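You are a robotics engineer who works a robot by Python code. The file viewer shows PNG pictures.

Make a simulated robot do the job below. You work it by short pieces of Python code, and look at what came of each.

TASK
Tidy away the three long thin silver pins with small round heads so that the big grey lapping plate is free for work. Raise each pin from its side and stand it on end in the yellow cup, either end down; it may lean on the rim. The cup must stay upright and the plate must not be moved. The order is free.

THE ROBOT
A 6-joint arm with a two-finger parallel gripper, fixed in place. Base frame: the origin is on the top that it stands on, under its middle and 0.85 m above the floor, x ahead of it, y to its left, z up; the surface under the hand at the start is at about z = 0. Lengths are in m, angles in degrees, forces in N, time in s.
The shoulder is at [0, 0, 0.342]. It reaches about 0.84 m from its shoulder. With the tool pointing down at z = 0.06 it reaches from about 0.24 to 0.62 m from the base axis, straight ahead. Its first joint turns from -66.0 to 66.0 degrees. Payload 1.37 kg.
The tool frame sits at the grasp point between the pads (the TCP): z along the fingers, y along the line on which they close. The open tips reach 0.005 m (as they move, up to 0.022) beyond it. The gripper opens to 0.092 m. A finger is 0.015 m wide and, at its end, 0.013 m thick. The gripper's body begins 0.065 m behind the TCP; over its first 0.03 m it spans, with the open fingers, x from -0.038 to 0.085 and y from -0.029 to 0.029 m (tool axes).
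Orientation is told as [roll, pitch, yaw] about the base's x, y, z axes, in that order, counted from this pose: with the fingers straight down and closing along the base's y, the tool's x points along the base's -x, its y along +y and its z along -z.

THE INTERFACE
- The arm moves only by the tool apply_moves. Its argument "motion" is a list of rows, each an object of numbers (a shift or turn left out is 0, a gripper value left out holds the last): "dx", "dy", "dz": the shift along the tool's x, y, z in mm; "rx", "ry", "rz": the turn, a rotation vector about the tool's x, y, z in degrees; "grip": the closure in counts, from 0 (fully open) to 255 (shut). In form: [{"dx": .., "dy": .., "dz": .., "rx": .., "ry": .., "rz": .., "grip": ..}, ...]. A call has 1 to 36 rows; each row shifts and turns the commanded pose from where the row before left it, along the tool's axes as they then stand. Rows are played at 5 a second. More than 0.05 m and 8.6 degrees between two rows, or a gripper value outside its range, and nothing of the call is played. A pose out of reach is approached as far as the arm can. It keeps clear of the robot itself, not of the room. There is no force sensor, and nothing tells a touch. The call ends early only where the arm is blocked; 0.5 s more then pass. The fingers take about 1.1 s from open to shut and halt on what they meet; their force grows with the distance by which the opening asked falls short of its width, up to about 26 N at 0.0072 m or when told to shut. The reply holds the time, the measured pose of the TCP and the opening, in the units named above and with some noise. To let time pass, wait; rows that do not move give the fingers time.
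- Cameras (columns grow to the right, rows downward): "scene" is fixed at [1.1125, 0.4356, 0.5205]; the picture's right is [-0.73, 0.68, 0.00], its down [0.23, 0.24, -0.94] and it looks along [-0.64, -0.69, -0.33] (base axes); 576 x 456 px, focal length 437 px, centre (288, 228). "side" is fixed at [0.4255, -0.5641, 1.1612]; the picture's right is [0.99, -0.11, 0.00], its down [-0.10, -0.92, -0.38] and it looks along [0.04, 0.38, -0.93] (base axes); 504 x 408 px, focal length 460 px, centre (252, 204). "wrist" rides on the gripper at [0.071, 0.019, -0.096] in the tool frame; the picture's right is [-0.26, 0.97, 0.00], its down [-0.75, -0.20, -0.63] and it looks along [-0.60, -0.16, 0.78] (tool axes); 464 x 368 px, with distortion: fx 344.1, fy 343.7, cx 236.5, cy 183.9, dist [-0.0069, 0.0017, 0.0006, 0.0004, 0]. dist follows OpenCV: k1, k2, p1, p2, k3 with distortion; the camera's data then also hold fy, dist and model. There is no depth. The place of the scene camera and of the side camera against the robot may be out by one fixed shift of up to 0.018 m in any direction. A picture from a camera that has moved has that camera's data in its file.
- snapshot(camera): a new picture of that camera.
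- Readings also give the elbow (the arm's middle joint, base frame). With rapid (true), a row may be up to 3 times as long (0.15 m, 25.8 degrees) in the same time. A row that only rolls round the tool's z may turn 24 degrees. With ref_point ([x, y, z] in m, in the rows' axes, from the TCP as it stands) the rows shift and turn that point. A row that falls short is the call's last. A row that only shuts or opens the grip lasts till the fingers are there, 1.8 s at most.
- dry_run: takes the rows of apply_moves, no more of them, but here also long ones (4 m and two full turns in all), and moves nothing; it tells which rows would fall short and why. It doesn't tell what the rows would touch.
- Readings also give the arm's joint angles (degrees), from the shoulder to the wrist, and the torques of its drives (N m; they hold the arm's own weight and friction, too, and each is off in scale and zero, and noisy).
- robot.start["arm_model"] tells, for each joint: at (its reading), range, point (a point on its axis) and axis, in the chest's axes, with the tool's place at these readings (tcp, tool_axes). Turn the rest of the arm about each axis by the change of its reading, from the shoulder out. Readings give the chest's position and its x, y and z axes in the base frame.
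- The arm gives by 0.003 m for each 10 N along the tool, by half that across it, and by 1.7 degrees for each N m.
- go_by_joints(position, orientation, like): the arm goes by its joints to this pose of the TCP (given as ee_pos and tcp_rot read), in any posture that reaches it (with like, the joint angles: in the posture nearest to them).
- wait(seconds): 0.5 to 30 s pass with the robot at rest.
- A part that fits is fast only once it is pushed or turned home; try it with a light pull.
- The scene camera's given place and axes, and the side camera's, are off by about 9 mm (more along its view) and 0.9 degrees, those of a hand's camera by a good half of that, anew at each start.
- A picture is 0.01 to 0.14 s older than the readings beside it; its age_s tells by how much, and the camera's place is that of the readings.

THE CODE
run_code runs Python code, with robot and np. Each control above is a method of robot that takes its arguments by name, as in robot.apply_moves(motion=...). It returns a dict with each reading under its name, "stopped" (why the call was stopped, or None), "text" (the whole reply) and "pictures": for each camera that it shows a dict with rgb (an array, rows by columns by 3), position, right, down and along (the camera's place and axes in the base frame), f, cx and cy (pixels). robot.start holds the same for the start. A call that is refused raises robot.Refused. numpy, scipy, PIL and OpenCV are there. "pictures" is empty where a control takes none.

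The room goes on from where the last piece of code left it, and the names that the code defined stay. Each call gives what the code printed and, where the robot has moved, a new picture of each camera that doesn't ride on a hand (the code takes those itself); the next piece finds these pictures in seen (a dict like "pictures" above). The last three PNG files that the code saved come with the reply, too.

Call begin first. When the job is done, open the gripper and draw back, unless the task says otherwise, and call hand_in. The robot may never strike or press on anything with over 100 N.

Request:
begin()

```text
The code runs in /workdir/runs/start0.
t: 0.0
ee_pos: [0.233, -0.294, 0.4193]
tcp_rot: [-0.2, 0.1, 0.0]
opening: 0.0921
joint angles: [51.5, 11.3, 0.0, 99.8, -0.1, 68.8, -51.4]
joint torques: [-0.06, -6.77, 0.25, -3.64, 0.02, 0.02, 0.03]
elbow: [0.0603, -0.0756, 0.6891]
chest position: [-0.0006, -0.0, 0.3419]
chest axes: [[1.0, 0.0, 0.0], [0.0, 1.0, 0.0], [0.0, 0.0, 1.0]]
at 0 s; pictures: scene, side
```

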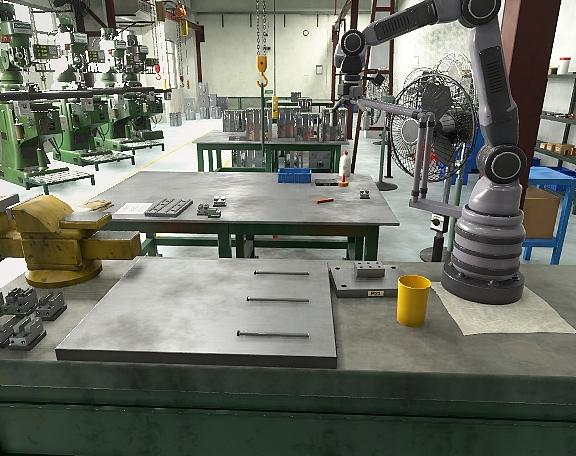

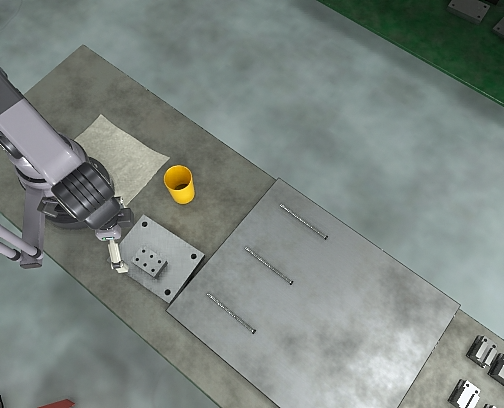

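```python
import pprint, cv2
from PIL import Image
s=robot.start
for k,v in s.items():
    if k!='pictures': print(k, v)
for k,p in s['pictures'].items():
    print(k,{a:b for a,b in p.items() if a!='rgb'})
    Image.fromarray(p['rgb']).resize((p['rgb'].shape[1]*3,p['rgb'].shape[0]*3),Image.LANCZOS).save(k+'.png')
r=robot.snapshot(camera='wrist')
p=r['pictures']['wrist']
print({a:b for a,b in p.items() if a!='rgb'})
Image.fromarray(p['rgb']).resize((p['rgb'].shape[1]*2,p['rgb'].shape[0]*2),Image.LANCZOS).save('wrist.png')
print(r['text'])
```

```text
stopped None
text t: 0.0
ee_pos: [0.233, -0.294, 0.4193]
tcp_rot: [-0.2, 0.1, 0.0]
opening: 0.0921
joint angles: [51.5, 11.3, 0.0, 99.8, -0.1, 68.8, -51.4]
joint torques: [-0.06, -6.77, 0.25, -3.64, 0.02, 0.02, 0.03]
elbow: [0.0603, -0.0756, 0.6891]
chest position: [-0.0006, -0.0, 0.3419]
chest axes: [[1.0, 0.0, 0.0], [0.0, 1.0, 0.0], [0.0, 0.0, 1.0]]
t 0.0
ee_pos [0.233, -0.294, 0.4193]
tcp_rot [-0.2, 0.1, 0.0]
opening 0.0921
joint angles [51.5, 11.3, 0.0, 99.8, -0.1, 68.8, -51.4]
joint torques [-0.06, -6.77, 0.25, -3.64, 0.02, 0.02, 0.03]
elbow [0.0603, -0.0756, 0.6891]
chest position [-0.0006, -0.0, 0.3419]
chest axes [[1.0, 0.0, 0.0], [0.0, 1.0, 0.0], [0.0, 0.0, 1.0]]
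arm_model {'at': [51.52, 11.28, 0.0, 99.79, -0.13, 68.76, -51.45], 'range': [[-64.0, 64.0], [-84.0, 118.0], [0.0, 0.0], [2.0, 147.0], [-164.0, 164.0], [-115.0, 115.0], [-172.0, 172.0]], 'point': [[0.0, 0.0, -0.122], [0.0, 0.0, 0.0], [0.0131, -0.0165, 0.1055], [0.0622, -0.0783, 0.3455], [0.1214, -0.1527, 0.3416], [0.2326, -0.2926, 0.2727], [0.2326, -0.2928, 0.2047]], 'axis': [[0.0, 0.0, -1.0], [0.7828, 0.6223, 0.0], [0.0, 0.0, 0.0], [0.7828, 0.6223, 0.0], [0.5807, -0.7304, -0.3596], [0.7823, 0.6229, -0.0021], [0.0001, -0.0035, -1.0]], 'slides': [False, False, False, False, False, False, False], 'tcp': [0.2326, -0.2932, 0.0787], 'tool_axes': [[-1.0, 0.0004, -0.0001], [0.0004, 1.0, -0.0035], [0.0001, -0.0035, -1.0]]}
scene {'position': array([1.1125, 0.4356, 0.5205]), 'right': array([-0.7321,  0.6812,  0.    ]), 'down': array([ 0.2265,  0.2434, -0.9431]), 'along': array([-0.6424, -0.6905, -0.3325]), 'f': 437.3, 'cx': 288.0, 'cy': 228.0, 'age_s': 0.094}
wrist {'position': array([ 0.1614, -0.2733,  0.5145]), 'right': array([ 0.2624,  0.965 , -0.0037]), 'down': array([ 0.7525, -0.2022,  0.6268]), 'along': array([ 0.6041, -0.1672, -0.7791]), 'f': 344.1, 'cx': 236.5, 'cy': 183.9, 'fy': 343.7, 'dist': array([-0.0069,  0.0017,  0.0006,  0.0004,  0.    ]), 'model': 'radial', 'age_s': 0.04}
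side {'position': array([ 0.4255, -0.5641,  1.1612]), 'right': array([ 0.9937, -0.112 ,  0.    ]), 'down': array([-0.1036, -0.9192, -0.38  ]), 'along': array([ 0.0426,  0.3776, -0.925 ]), 'f': 459.8, 'cx': 252.0, 'cy': 204.0, 'age_s': 0.046}
{'position': array([ 0.1614, -0.2733,  0.5145]), 'right': array([ 0.2624,  0.965 , -0.0037]), 'down': array([ 0.7525, -0.2022,  0.6268]), 'along': array([ 0.6041, -0.1672, -0.7791]), 'f': 344.1, 'cx': 236.5, 'cy': 183.9, 'fy': 343.7, 'dist': array([-0.0069,  0.0017,  0.0006,  0.0004,  0.    ]), 'model': 'radial', 'age_s': 0.04}
taken
at 0 s; pictures: scene.png, side.png, wrist.png
```

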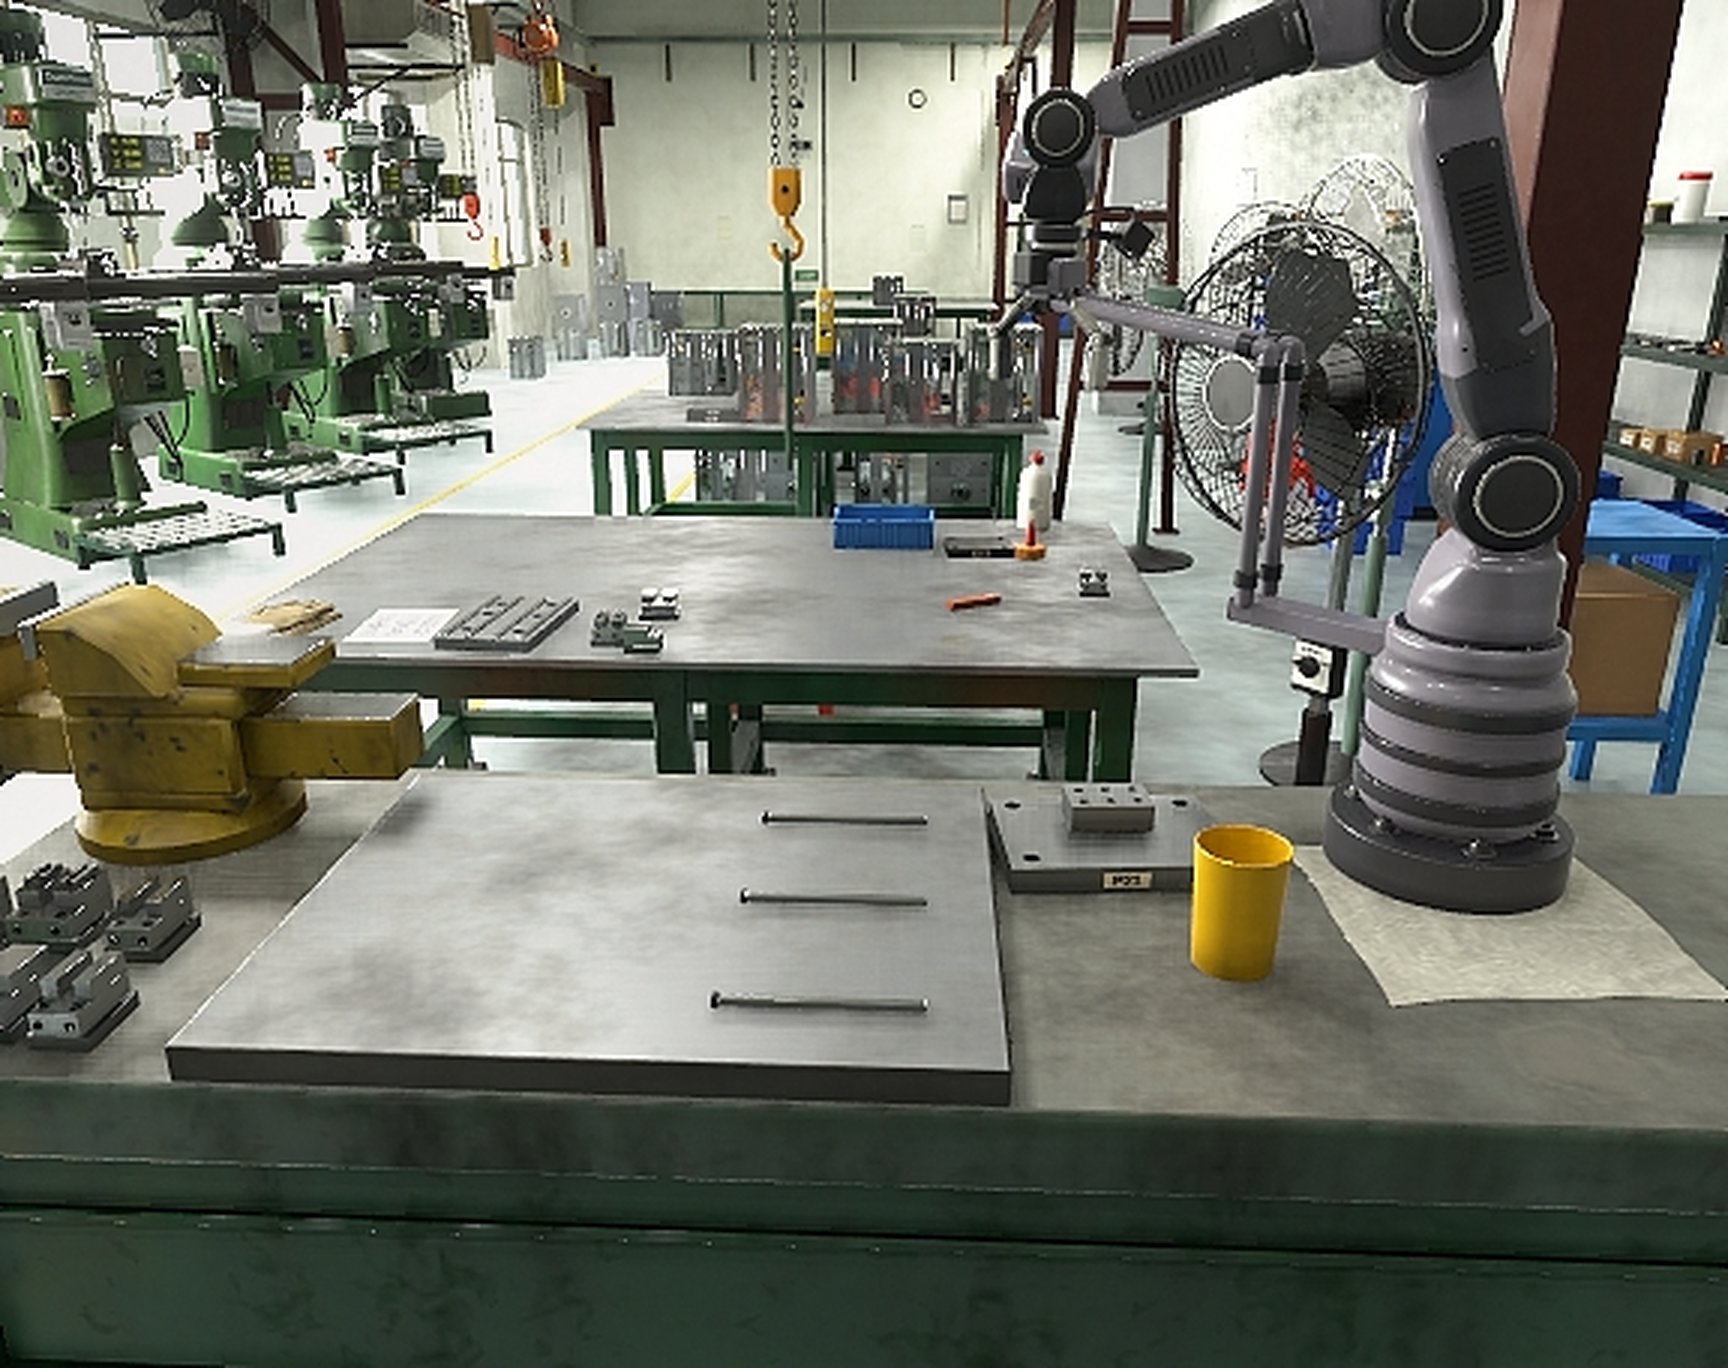

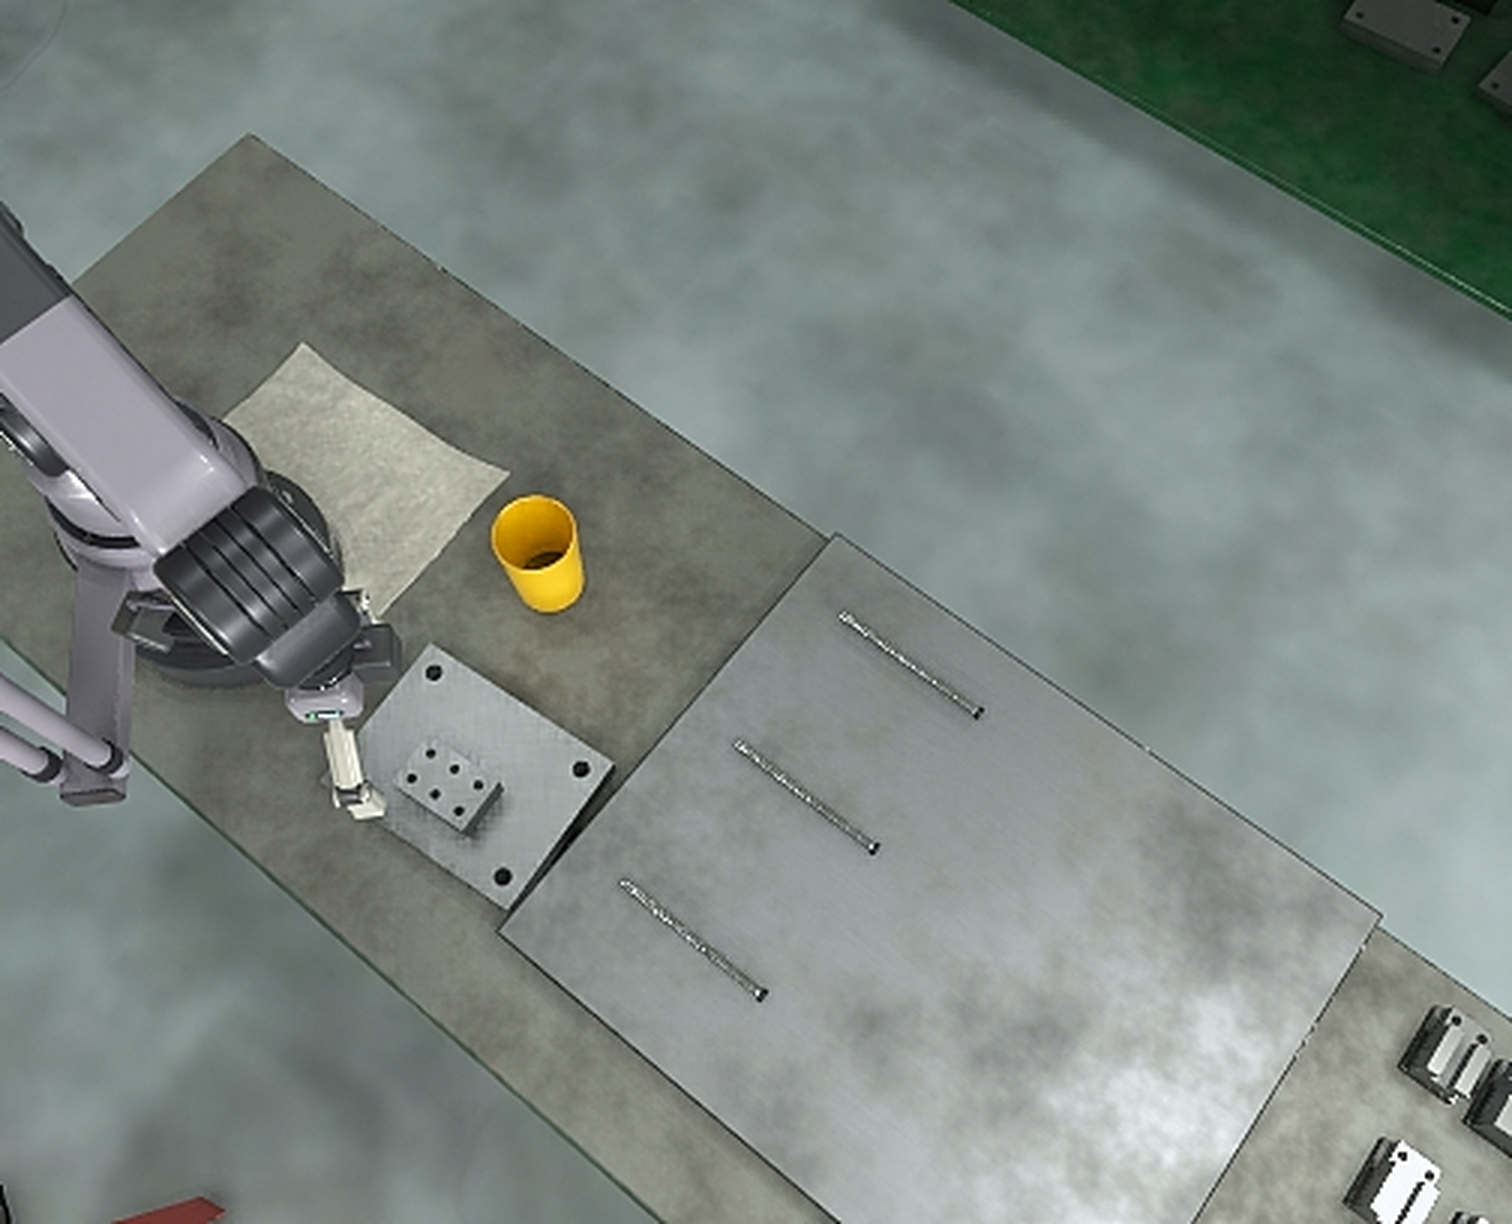

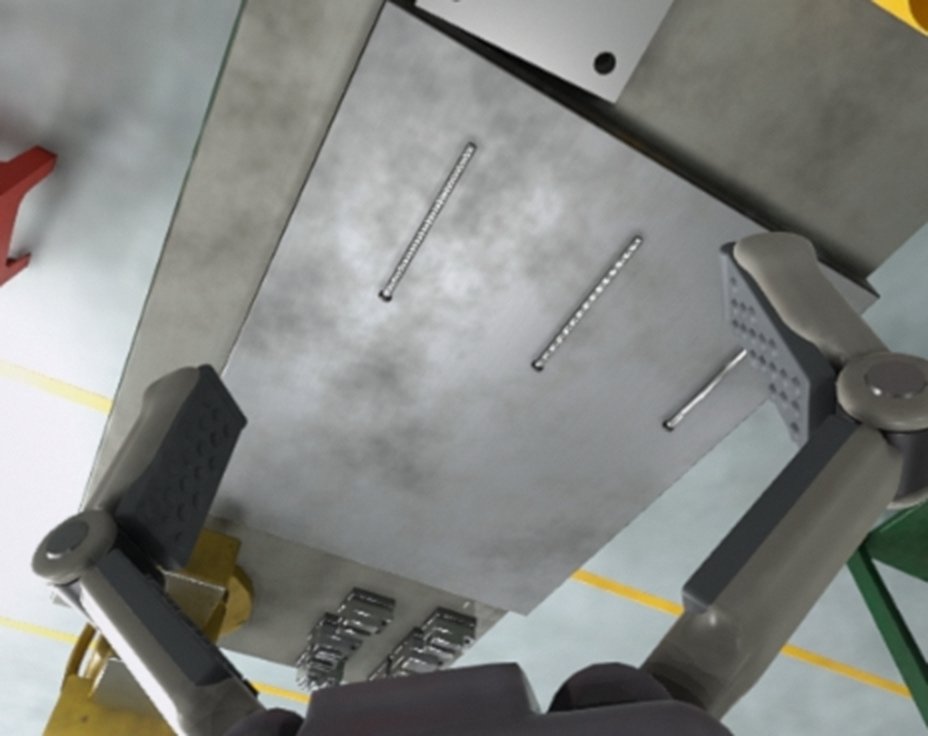

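```python
from scipy.spatial.transform import Rotation as Rot
def ray(p,u,v):
    fy=p.get('fy',p['f'])
    x=(u-p['cx'])/p['f']; y=(v-p['cy'])/fy
    if 'dist' in p:
        K=np.array([[p['f'],0,p['cx']],[0,fy,p['cy']],[0,0,1]])
        x,y=cv2.undistortPoints(np.array([[[u,v]]],float),K,np.array(p['dist']))[0,0]
    d=p['right']*x+p['down']*y+p['along']
    return np.array(p['position']),d/np.linalg.norm(d)
def proj(p,X):
    d=np.array(X)-p['position']
    z=d@p['along']; x=d@p['right']/z; y=d@p['down']/z
    if 'dist' in p:
        k1,k2,p1,p2,k3=p['dist']; r2=x*x+y*y
        f=1+k1*r2+k2*r2*r2
        x,y=x*f+2*p1*x*y+p2*(r2+2*x*x), y*f+p1*(r2+2*y*y)+2*p2*x*y
    return np.array([p['cx']+p['f']*x,p['cy']+p.get('fy',p['f'])*y])
def tri(rs):
    A=np.zeros((3,3));b=np.zeros(3)
    for o,d in rs:
        M=np.eye(3)-np.outer(d,d);A+=M;b+=M@o
    X=np.linalg.solve(A,b)
    return X,[np.linalg.norm(np.cross(X-o,d)) for o,d in rs]
def onz(r,z):
    o,d=r; return o+d*(z-o[2])/d[2]
S=s['pictures']['scene'];D=s['pictures']['side'];W0=p
def up(u,k): return (u+0.5)/k-0.5
pts={'A_head':((766,818),(762,994),(385,295)),'A_tip':((927,821),(623,882),(473,145)),
'B_head':((745,896),(874,848),(538,366)),'B_tip':((927,902),(737,744),(640,239)),
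'C_head':((715,1000),(979,712),(669,426)),'C_tip':((927,1005),(841,615),None),
'cuprim':((1243,846),(535,533),None),
'plate_c1':((1008,1072),(836,533),(878,294)),'plate_c2':((982,789),(498,931),(388,1)),'plate_c3':((166,1047),(1382,915),(527,614))}
for k,(a,b,c) in pts.items():
    rs=[ray(S,up(a[0],3),up(a[1],3)),ray(D,up(b[0],3),up(b[1],3))]
    print(k,np.round(tri(rs)[0],4),np.round(tri(rs)[1],4))
    if c:
        rs.append(ray(W0,up(c[0],2),up(c[1],2)))
        print('    ',np.round(tri(rs)[0],4),np.round(tri(rs)[1],4))
```

```text
A_head [ 0.4419 -0.4236  0.0089] [0.0041 0.0041]
     [ 0.4446 -0.426   0.0142] [0.009  0.0009 0.0083]
A_tip [ 0.3373 -0.3202  0.0077] [0.0035 0.0035]
     [ 0.3403 -0.3217  0.0111] [0.0069 0.0016 0.006 ]
B_head [ 0.5493 -0.3162  0.0118] [0.0037 0.0037]
     [ 0.5522 -0.3176  0.017 ] [0.008  0.002  0.0072]
B_tip [ 0.4456 -0.2124  0.0092] [0.0026 0.0026]
     [ 0.449  -0.213   0.0131] [0.0057 0.0028 0.0057]
C_head [ 0.6582 -0.2089  0.0143] [0.0028 0.0028]
     [ 0.6602 -0.2098  0.0184] [0.006  0.0019 0.0055]
C_tip [ 0.5525 -0.1051  0.013 ] [0.001 0.001]
cuprim [ 0.2922 -0.0251  0.0757] [0.0008 0.0008]
plate_c1 [ 0.5608 -0.0219  0.007 ] [0.0006 0.0006]
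     [ 0.5621 -0.0218  0.0087] [0.001  0.0019 0.0019]
plate_c2 [ 0.2308 -0.3479 -0.0017] [0.0025 0.0025]
     [ 0.2341 -0.3503  0.0013] [0.0066 0.0008 0.0071]
plate_c3 [ 0.9546 -0.4185  0.0113] [0.007 0.007]
     [ 0.9552 -0.4184  0.0156] [0.0095 0.0052 0.005 ]
at 0 s; pictures: none, as the robot has not moved
```

```python
R0=np.diag([-1.,1,-1])
def Rrpy(rpy): return Rot.from_euler('xyz',rpy,degrees=True).as_matrix()@R0
def rpyR(R): return Rot.from_matrix(R@R0.T).as_euler('xyz',degrees=True)
def Rz(a): return Rot.from_euler('z',a,degrees=True).as_matrix()
def Ryt(yaw,tilt):
    # tilt>0: fingers point along +heading (yaw), camera side low
    return Rz(yaw)@Rot.from_euler('y',-tilt,degrees=True).as_matrix()@R0
cmd={'p':np.array(s['ee_pos']),'R':Rrpy([0,0,0]),'g':0}
last={'r':s}
def rows_to(p0,Ra,p1,Rb,step=0.03,astep=6.0,grip=None):
    rv=Rot.from_matrix(Ra.T@Rb).as_rotvec()
    n=int(max(1,np.ceil(np.linalg.norm(p1-p0)/step),np.ceil(np.degrees(np.linalg.norm(rv))/astep)))
    rows=[];R=Ra.copy()
    for i in range(n):
        d=R.T@((p1-p0)/n)*1000
        a=np.degrees(rv/n)
        row=dict(dx=float(d[0]),dy=float(d[1]),dz=float(d[2]),rx=float(a[0]),ry=float(a[1]),rz=float(a[2]))
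        if grip is not None: row['grip']=grip
        rows.append(row)
        R=R@Rot.from_rotvec(rv/n).as_matrix()
    return rows
def rep(r):
    last['r']=r
    e=np.array(r['ee_pos'])-cmd['p']; ea=np.degrees(Rot.from_matrix(Rrpy(r['tcp_rot'])@cmd['R'].T).as_rotvec())
    print('t',r['t'],'pos',r['ee_pos'],'err mm',np.round(e*1000,1),'deg',np.round(ea,1),'open',r['opening'],'q',r['joint angles'],'tau',r['joint torques'],'STOP '+str(r['stopped']) if r['stopped'] else '')
def move(p=None,R=None,step=0.03,astep=6.0,grip=None,quiet=False):
    p=cmd['p'].copy() if p is None else np.array(p,float); R=cmd['R'] if R is None else R
    rows=rows_to(cmd['p'],cmd['R'],p,R,step,astep,grip)
    for i in range(0,len(rows),36):
        r=robot.apply_moves(motion=rows[i:i+36])
        if r['stopped']:
            print(r['text']); cmd['p']=np.array(r['ee_pos']);cmd['R']=Rrpy(r['tcp_rot']); last['r']=r
            raise RuntimeError('stopped')
    cmd['p']=p;cmd['R']=R
    if quiet: last['r']=r
    else: rep(r)
    return r
def dry(wps):
    p,R=cmd['p'],cmd['R'];rows=[]
    for p1,R1 in wps:
        p1=np.array(p1,float)
        rows+=rows_to(p,R,p1,R1,0.15,25); p,R=p1,R1
    r=robot.dry_run(motion=rows); print(len(rows),r['text']); return r
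shots=[]
def snap(name=None,k=2):
    r=robot.snapshot(camera='wrist'); p=r['pictures']['wrist']
    p['ee']=np.array(last['r']['ee_pos']);p['rpy']=np.array(last['r']['tcp_rot']);p['cp']=cmd['p'].copy();p['cR']=cmd['R'].copy();p['opening']=last['r']['opening']
    shots.append(p)
    if name: Image.fromarray(p['rgb']).resize((464*k,368*k),Image.LANCZOS).save(name+'.png')
    print('shot',len(shots)-1)
    return p
snap()
dry([([0.36,-0.30,0.25],Ryt(-45,0))])
r=move([0.36,-0.30,0.25],Ryt(-45,0))
print(r['text'], r['pictures'].keys())
snap('w1')
```

```text
shot 0
2 every row is in reach
t 2.1 pos [0.3602, -0.2992, 0.251] err mm [0.2 0.8 1. ] deg [-0.2  0.2 -0.3] open 0.0921 q [39.6, 36.7, 0.0, 95.2, -0.4, 48.1, 6.0] tau [0.22, -11.04, 0.37, -2.92, 0.11, 0.05, -0.03] 
t: 2.1
ee_pos: [0.3602, -0.2992, 0.251]
tcp_rot: [-0.3, 0.0, -45.3]
opening: 0.0921
joint angles: [39.6, 36.7, 0.0, 95.2, -0.4, 48.1, 6.0]
joint torques: [0.22, -11.04, 0.37, -2.92, 0.11, 0.05, -0.03]
elbow: [0.1862, -0.1489, 0.6108]
joints allow a turn about the tool's z of: [160.0, -170.0]
chest position: [-0.0006, -0.0, 0.3419]
chest axes: [[1.0, 0.0, 0.0], [0.0, 1.0, 0.0], [0.0, 0.0, 1.0]] dict_keys([])
shot 1
at 2 s; pictures: scene, side, w1.png
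```

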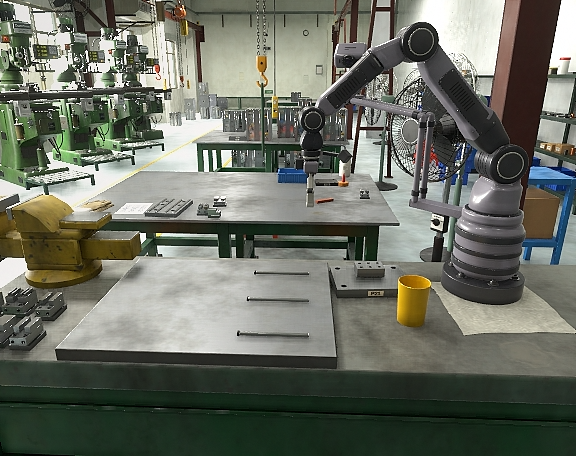

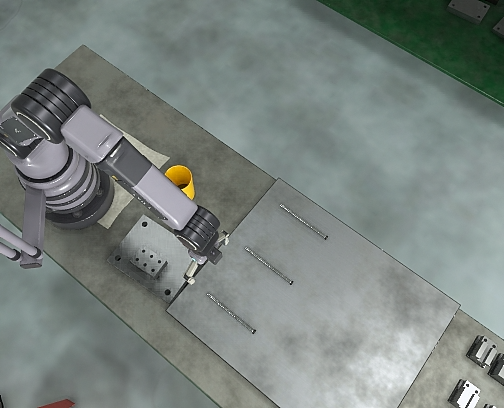

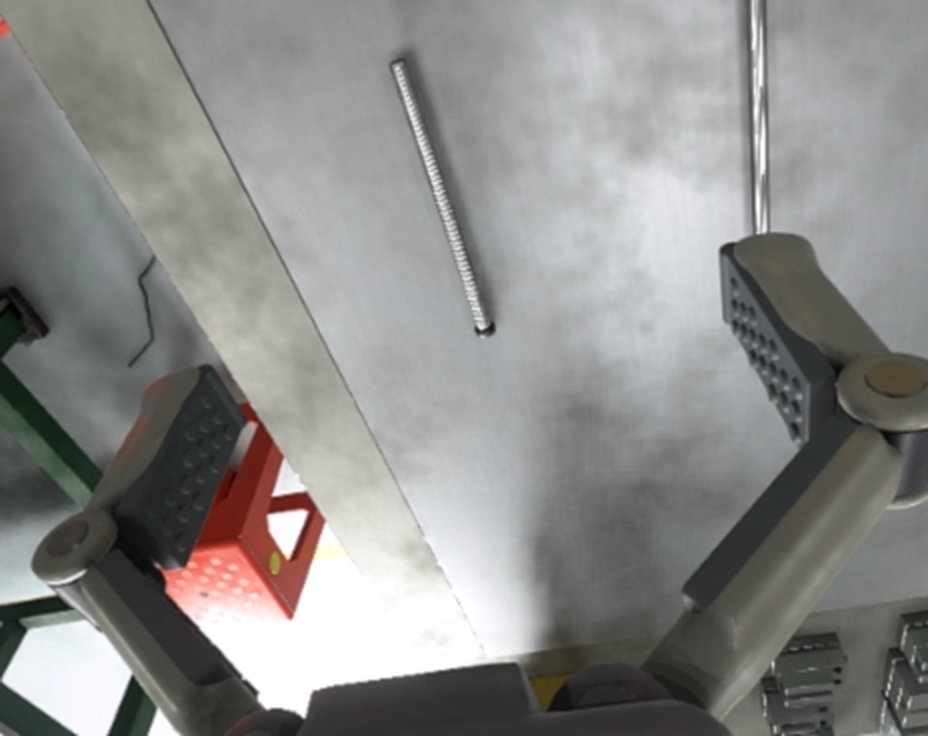

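```python
move([0.30,-0.20,0.22],Ryt(-45,-25)); snap('w2')
move([0.30,-0.08,0.24],Ryt(-10,-25)); snap('w3')
move([0.42,-0.16,0.22],Ryt(-45,-15)); snap('w4')
```

```text
t 3.6 pos [0.2992, -0.2002, 0.2212] err mm [-0.8 -0.2  1.2] deg [-0.2 -0.1 -0.3] open 0.0921 q [35.7, 38.5, 0.0, 104.5, 4.4, 61.6, 6.5] tau [-0.04, -9.66, 0.28, -2.57, -0.02, 0.42, 0.04] 
shot 2
t 5.2 pos [0.2987, -0.0789, 0.2403] err mm [-1.3  1.1  0.3] deg [-0.3  0.  -0.1] open 0.0921 q [13.7, 31.0, 0.0, 115.5, -2.2, 58.5, -2.0] tau [-0.04, -8.14, 0.49, -1.91, 0.01, 0.28, 0.05] 
shot 3
t 7.0 pos [0.4197, -0.1614, 0.2197] err mm [-0.3 -1.4 -0.3] deg [-0.2  0.1 -0.1] open 0.0921 q [23.3, 43.8, 0.0, 89.6, 6.2, 60.6, 18.2] tau [-0.09, -11.54, 0.26, -2.85, 0.03, 0.14, 0.06] 
shot 4
at 7 s; pictures: scene, side, w2.png, w3.png, w4.png
```

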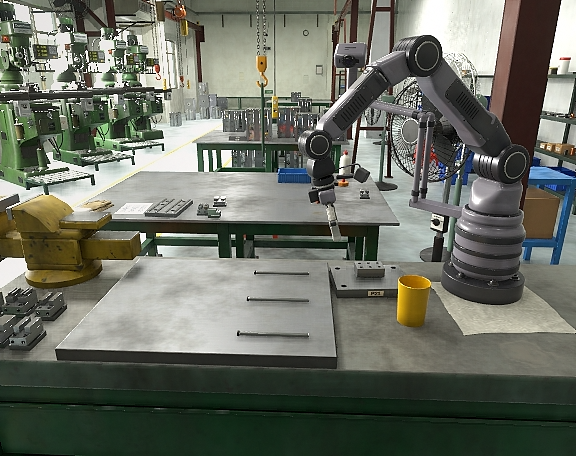

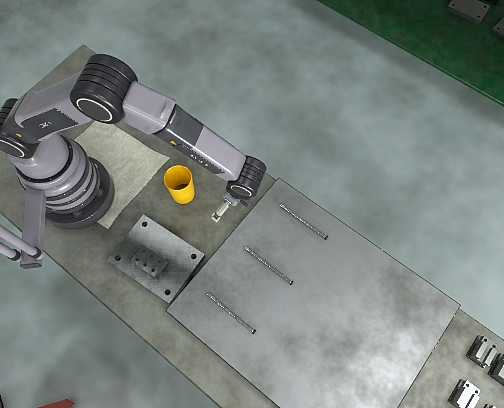

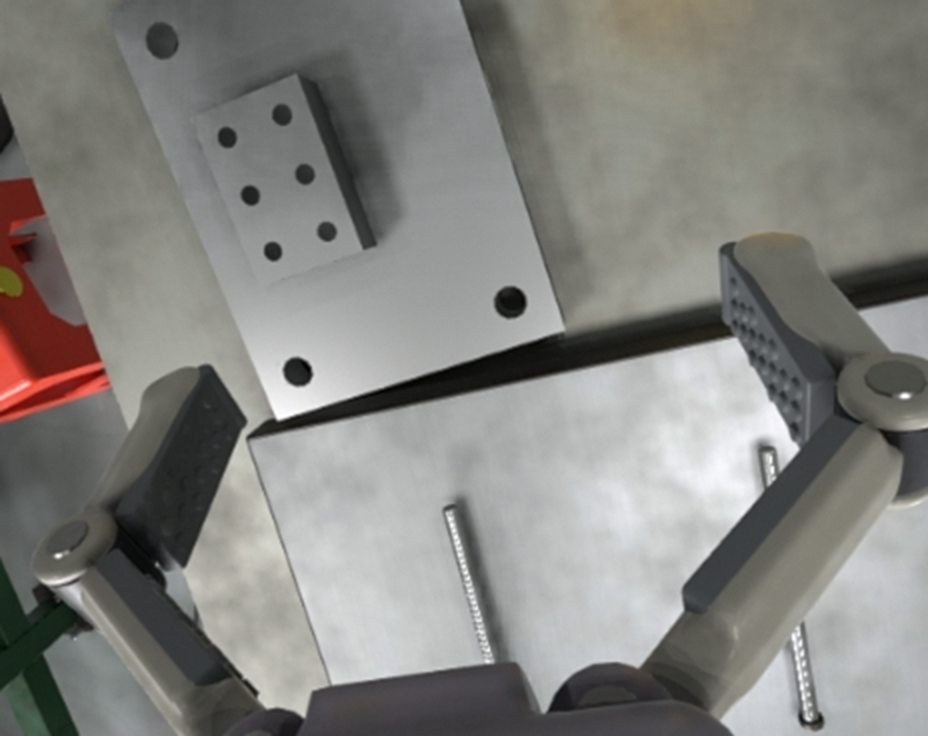

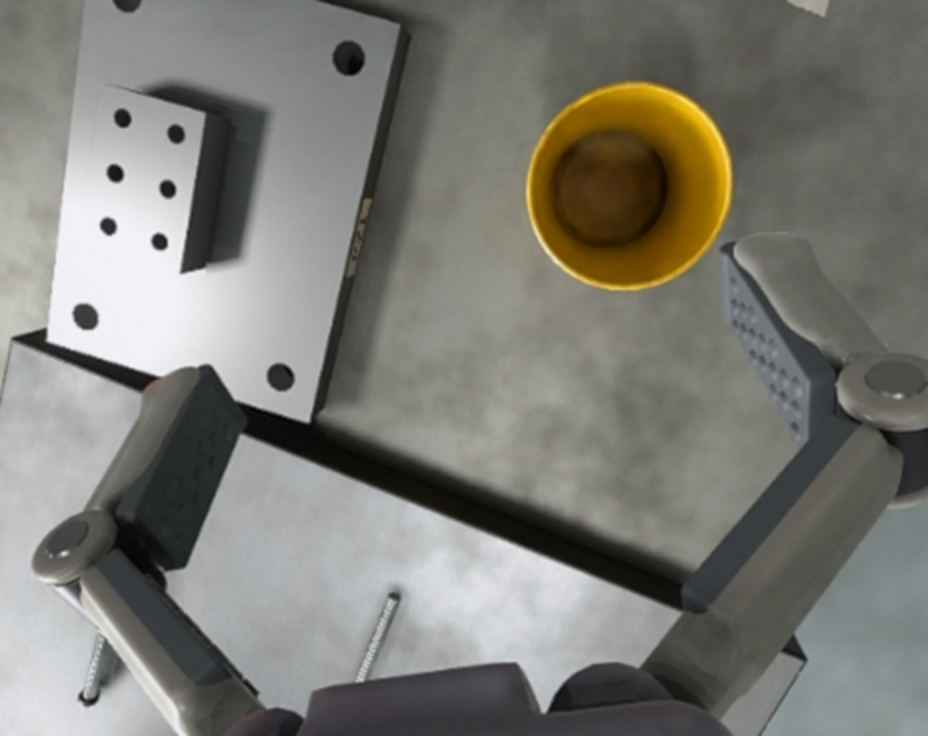

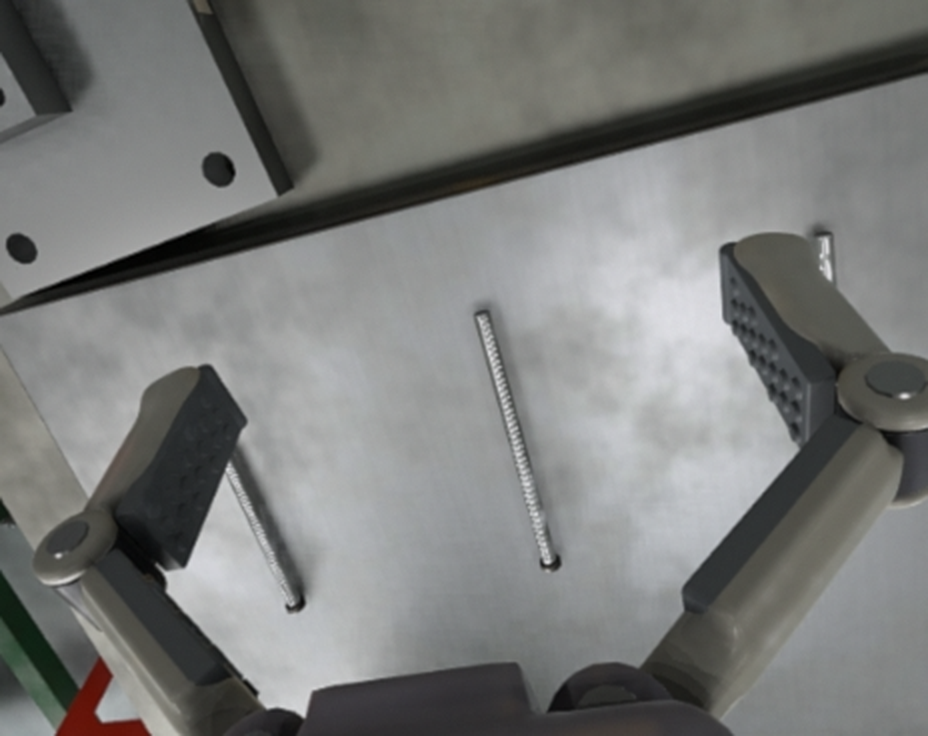

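```python
move([0.33,-0.25,0.20],Ryt(45,-15)); snap('w5')
move([0.40,-0.24,0.20],Ryt(110,-5)); snap('w6')
move([0.33,-0.17,0.20],Ryt(0,-15),quiet=True)
move([0.33,-0.15,0.20],Ryt(-110,-15)); snap('w7')
```

```text
t 10.4 pos [0.3282, -0.2515, 0.2012] err mm [-1.8 -1.5  1.2] deg [-0.1  0.1  0.4] open 0.0921 q [30.5, 37.6, 0.0, 109.2, -23.4, 39.4, -56.9] tau [-0.08, -10.55, 0.19, -2.24, -0.15, 0.13, 0.08] 
shot 5
t 13.0 pos [0.4002, -0.2402, 0.2011] err mm [ 0.2 -0.2  1.1] deg [-0.3 -0.1 -0. ] open 0.0921 q [29.6, 40.2, 0.0, 101.5, -6.1, 34.4, -134.8] tau [-0.5, -11.26, 0.28, -2.5, -0.12, -0.12, 0.09] 
shot 6
t 21.3 pos [0.3306, -0.1521, 0.2007] err mm [ 0.6 -2.1  0.7] deg [-0.  -0.1 -0. ] open 0.0921 q [32.4, 32.6, 0.0, 121.4, 28.2, 32.3, 52.8] tau [-0.4, -9.34, 0.38, -1.76, 0.18, 0.09, 0.01] 
shot 7
at 21 s; pictures: scene, side, w5.png, w6.png, w7.png
```

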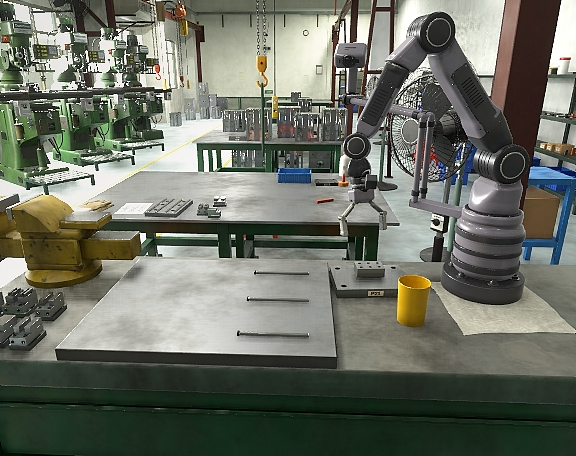

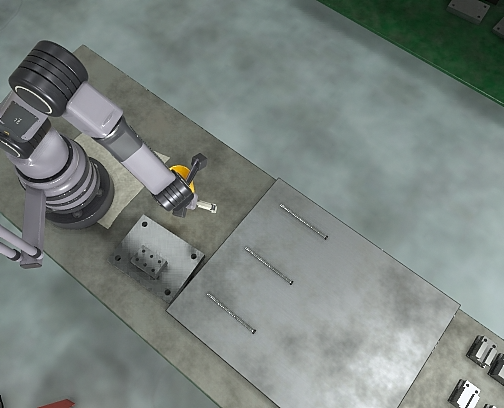

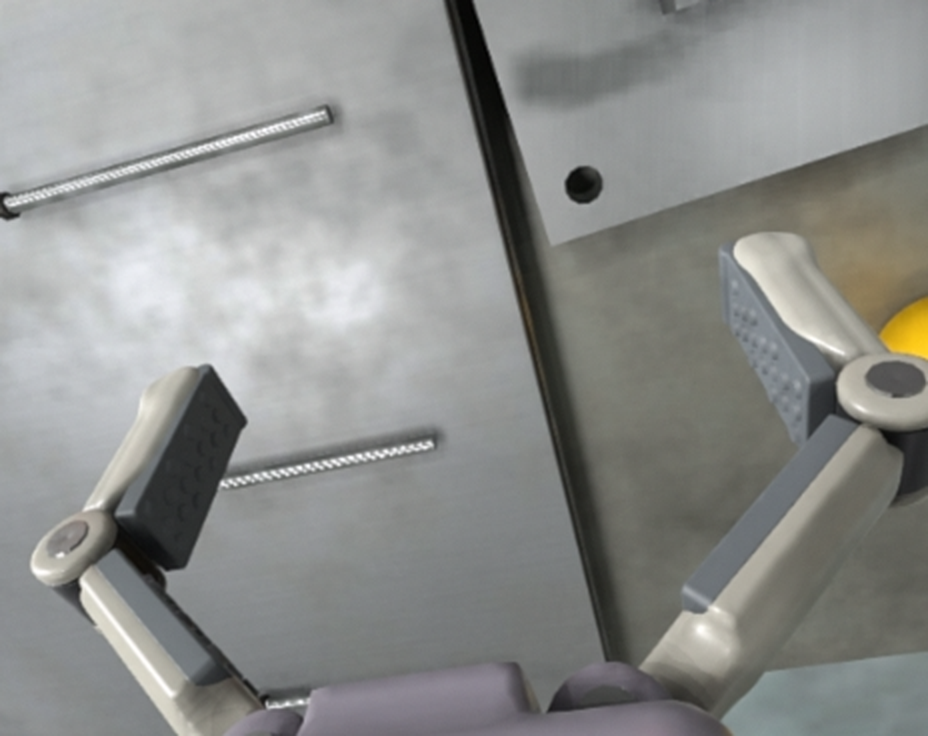

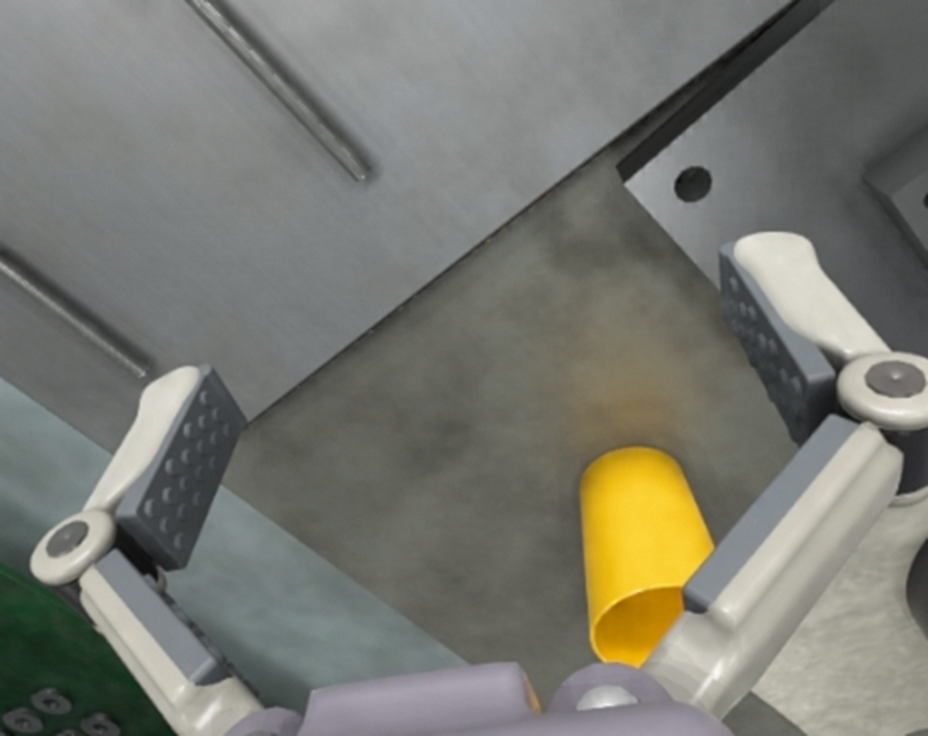

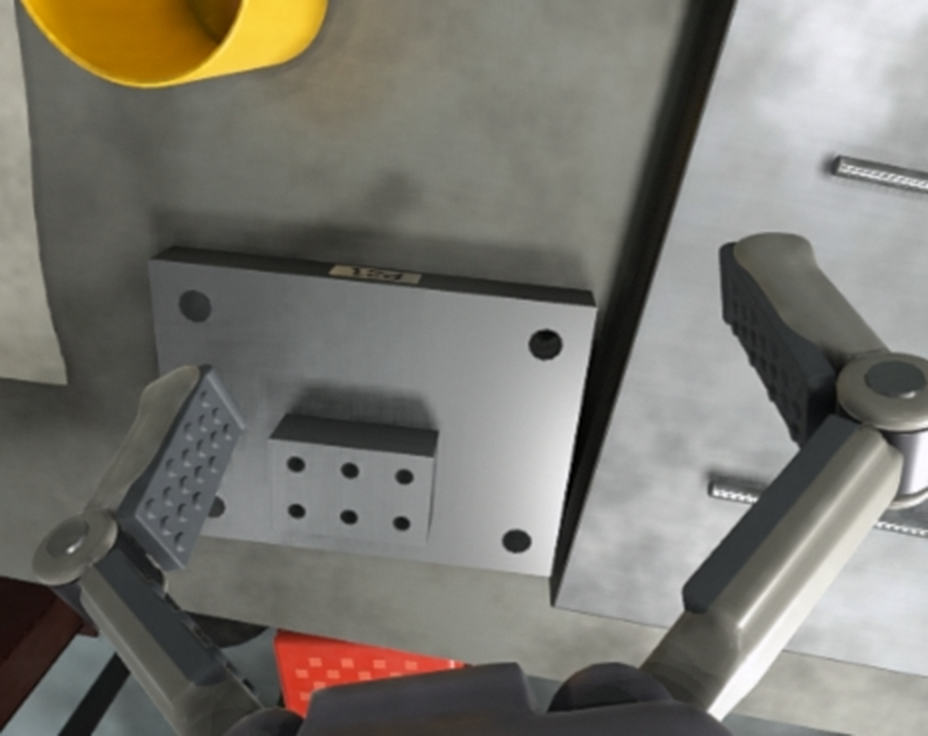

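```python
from scipy.optimize import least_squares
obs={0:dict(H1=(604,62),Ah=(385,295),At=(473,145),Bh=(538,366),Bt=(640,239),Ch=(669,426),c1=(878,294)),
1:dict(At=(398,62),Ah=(485,329)),
2:dict(H1=(510,301),H2=(297,371),s1=(282,115),s2=(305,174),s3=(327,231),s4=(227,137),s5=(250,195),s6=(273,251),At=(449,508),Bt=(767,449),Bh=(811,721),c2=(248,437)),
3:dict(H1=(281,377),H2=(85,316),H3=(348,58),s1=(176,133),s2=(168,189),s3=(160,241),s4=(122,118),s5=(115,173),s6=(108,226),Bt=(394,595),Ah=(89,698),c1=(806,659),c2=(13,338)),
4:dict(H1=(218,169),H2=(21,248),Bt=(482,314),Bh=(550,565),Ah=(295,605),Ct=(823,235)),
5:dict(H1=(584,184),At=(330,114),Ah=(5,206),Bt=(436,442)),
6:dict(H1=(693,184),Bt=(365,176),Ct=(147,374)),
7:dict(H1=(545,344),H2=(516,541),H3=(195,305),s1=(296,464),s2=(349,470),s3=(404,476),s4=(296,511),s5=(349,517),s6=(402,523),Bt=(835,165),At=(711,488),c2=(553,604))}
for i,p in enumerate(shots):
    R=Rrpy(p['rpy']); print(i,np.round(R.T@(p['position']-p['ee']),4),np.round(R.T@p['along'],4),np.round(R.T@p['right'],4))
def camR(p): 
    M=np.stack([p['right'],p['down'],p['along']],1); u,_,vt=np.linalg.svd(M); return u@vt
def corr(p,he,dp=np.zeros(6)):
    M=camR(p); q=dict(p)
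    M2=Rot.from_rotvec(dp[3:]).as_matrix()@M@Rot.from_rotvec(he[3:6]).as_matrix()
    q['position']=p['position']+M@he[:3]+dp[:3]
    q['right'],q['down'],q['along']=M2.T
    return q
def ba(obs,sp=0.0005,sa=0.1):
    names=sorted({n for o in obs.values() for n in o if sum(n in oo for oo in obs.values())>=2})
    X0=np.array([tri([ray(shots[i],up(o[n][0],2),up(o[n][1],2)) for i,o in obs.items() if n in o])[0] for n in names])
    ids=list(obs)
    def f(x):
        he=x[:6];dps=x[6:6+6*len(ids)].reshape(-1,6);X=x[6+6*len(ids):].reshape(-1,3)
        res=[he[:3]/0.005,he[3:]/np.radians(0.6),(dps[:,:3]/sp).ravel(),(dps[:,3:]/np.radians(sa)).ravel()]
        for j,i in enumerate(ids):
            q=corr(shots[i],he,dps[j])
            for n,uv in obs[i].items():
                if n in names:
                    res.append((proj(q,X[names.index(n)])-up(np.array(uv,float),2))/(0.5 if n[0] in 'Hs' else 1.0))
        return np.concatenate(res)
    sol=least_squares(f,np.concatenate([np.zeros(6+6*len(ids)),X0.ravel()]),x_scale=0.001)
    C=np.linalg.inv(sol.jac.T@sol.jac); sd=np.sqrt(np.diag(C))
    he=sol.x[:6];X=sol.x[6+6*len(ids):].reshape(-1,3); sX=sd[6+6*len(ids):].reshape(-1,3)
    print('he mm',np.round(he[:3]*1000,1),'deg',np.round(np.degrees(he[3:]),2),'sd',np.round(sd[:3]*1000,1),np.round(np.degrees(sd[3:6]),2),'rms',np.sqrt(np.mean(sol.fun**2)))
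    for n,x,ss in zip(names,X,sX): print(n,np.round(x,4),np.round(ss*1000,1))
    print(np.round(sol.x[6:6+6*len(ids)].reshape(-1,6)*np.array([1000]*3+[57.3]*3),2))
    return he,dict(zip(names,X))
he,P=ba(obs)
```

```text
0 [ 0.0718  0.0204 -0.0951] [-0.6055 -0.1645  0.7786] [-2.624e-01  9.650e-01 -1.000e-04]
1 [ 0.0718  0.0201 -0.095 ] [-0.6045 -0.1635  0.7797] [-2.613e-01  9.653e-01 -3.000e-04]
2 [ 0.0705  0.0208 -0.0951] [-0.6043 -0.1634  0.7798] [-2.600e-01  9.655e-01  8.000e-04]
3 [ 0.0697  0.0194 -0.0946] [-0.6052 -0.1647  0.7789] [-2.623e-01  9.650e-01  3.000e-04]
4 [ 0.0735  0.0199 -0.0952] [-0.603  -0.1633  0.7809] [-0.2632  0.9648 -0.0014]
5 [ 0.0698  0.02   -0.0953] [-0.6036 -0.1632  0.7804] [-0.2625  0.9649 -0.0012]
6 [ 0.0706  0.0201 -0.0948] [-0.6046 -0.1612  0.78  ] [-0.2598  0.9657 -0.0017]
7 [ 0.0721  0.0191 -0.0938] [-0.6047 -0.1632  0.7796] [-0.2629  0.9649 -0.0018]
he mm [ 1.8  0.6 -0.9] deg [ 0.01 -0.01  0.18] sd [1.  1.4 2. ] [0.19 0.18 0.2 ] rms 0.3394881062227454
Ah [ 0.4401 -0.4234  0.0355] [1.4 1.7 3.4]
At [ 0.337  -0.3201  0.0355] [0.7 0.9 3.3]
Bh [ 0.5446 -0.3174  0.0379] [2.2 1.9 4. ]
Bt [ 0.4419 -0.2145  0.0356] [0.7 0.6 2.8]
Ct [ 0.5467 -0.1091  0.0355] [1.5 1.3 3.4]
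H1 [ 0.3094 -0.2202  0.0252] [0.5 0.4 2.7]
H2 [ 0.239  -0.3038  0.0254] [0.9 1.2 3.2]
H3 [ 0.1873 -0.1181  0.0232] [1.2 0.8 3.3]
c1 [ 0.5547 -0.0262  0.027 ] [4.4 1.8 6.3]
c2 [ 0.2332 -0.3482  0.0265] [1.4 3.  4.7]
s1 [ 0.188  -0.1996  0.0483] [1.  0.8 3. ]
s2 [ 0.2077 -0.2151  0.0497] [0.9 0.8 3. ]
s3 [ 0.2265 -0.2313  0.0489] [0.9 0.9 3. ]
s4 [ 0.172  -0.219   0.0499] [1.1 0.9 3. ]
s5 [ 0.1908 -0.2353  0.0492] [1.1 1.  3. ]
s6 [ 0.21   -0.2513  0.0494] [1.  1.  3.1]
[[-0.01  0.24  0.06  0.09 -0.01  0.01]
 [-0.02  0.13 -0.03  0.03  0.    0.01]
 [-0.02  0.11  0.04  0.02 -0.   -0.03]
 [-0.24 -0.07  0.13 -0.06  0.05 -0.08]
 [ 0.28 -0.32 -0.19 -0.06 -0.04  0.08]
 [ 0.03  0.14  0.09  0.03 -0.01 -0.01]
 [ 0.18 -0.18  0.03 -0.03 -0.05 -0.01]
 [-0.21 -0.05 -0.12  0.02  0.04  0.06]]
at 21 s; pictures: none, as the robot has not moved
```

```python
for i,p in enumerate(shots):
    R=p['cR']; print(i,np.round(R.T@(p['position']-p['cp']),4),np.round(np.degrees(Rot.from_matrix((R.T@camR(p))@(shots[0]['cR'].T@camR(shots[0])).T).as_rotvec()),2))
def grip(g,n=1):
    r=robot.apply_moves(motion=[{'grip':g}]*n); cmd['g']=g; rep(r); return r
move([0.42,-0.24,0.16],Ryt(-45,0))
for g in (190,255):
    grip(g); rep(robot.wait(seconds=0.5)); snap('g%d'%g,3)
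```

```text
0 [ 0.0716  0.0207 -0.0952] [0. 0. 0.]
1 [ 0.0721  0.0216 -0.0959] [ 0.07 -0.02  0.24]
2 [ 0.0717  0.0204 -0.0958] [-0.2  -0.19  0.14]
3 [ 0.0711  0.0208 -0.0942] [ 0.03 -0.08  0.18]
4 [ 0.0728  0.0192 -0.0949] [-0.18 -0.03  0.24]
5 [ 0.0723  0.0199 -0.0959] [-0.2   0.13 -0.38]
6 [ 0.0705  0.0199 -0.0962] [-0.32  0.29 -0.16]
7 [ 0.0705  0.0202 -0.095 ] [-0.41 -0.05  0.03]
t 24.1 pos [0.4194, -0.2397, 0.161] err mm [-0.6  0.3  1. ] deg [0.1 0.2 0.3] open 0.0921 q [29.7, 48.2, 0.0, 93.9, -0.2, 38.1, 15.2] tau [-0.27, -11.69, 0.17, -2.66, -0.05, 0.12, 0.04] 
t 25.2 pos [0.4195, -0.2396, 0.1609] err mm [-0.5  0.4  0.9] deg [0.1 0.2 0.2] open 0.0231 q [29.7, 48.2, 0.0, 93.9, -0.3, 38.1, 15.4] tau [0.02, -11.66, 0.23, -2.79, 0.02, 0.03, 0.02] 
t 25.7 pos [0.4195, -0.2396, 0.1609] err mm [-0.5  0.4  0.9] deg [-0.   0.3  0.1] open 0.0236 q [29.7, 48.2, 0.0, 93.9, -0.3, 38.1, 15.4] tau [-0.05, -11.82, 0.35, -2.54, 0.02, 0.02, 0.0] 
shot 8
t 26.5 pos [0.4195, -0.2396, 0.1609] err mm [-0.5  0.4  0.9] deg [-0.   0.3  0.1] open 0.0 q [29.7, 48.2, 0.0, 93.9, -0.3, 38.1, 15.4] tau [-0.01, -11.76, 0.24, -2.56, 0.0, 0.05, 0.03] 
t 27.0 pos [0.4195, -0.2396, 0.1609] err mm [-0.5  0.4  0.9] deg [-0.   0.3  0.1] open 0.0 q [29.7, 48.2, 0.0, 93.9, -0.3, 38.1, 15.4] tau [0.06, -11.85, 0.27, -2.52, 0.04, 0.05, 0.02] 
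shot 9
at 27 s; pictures: scene, side, g190.png, g255.png
```

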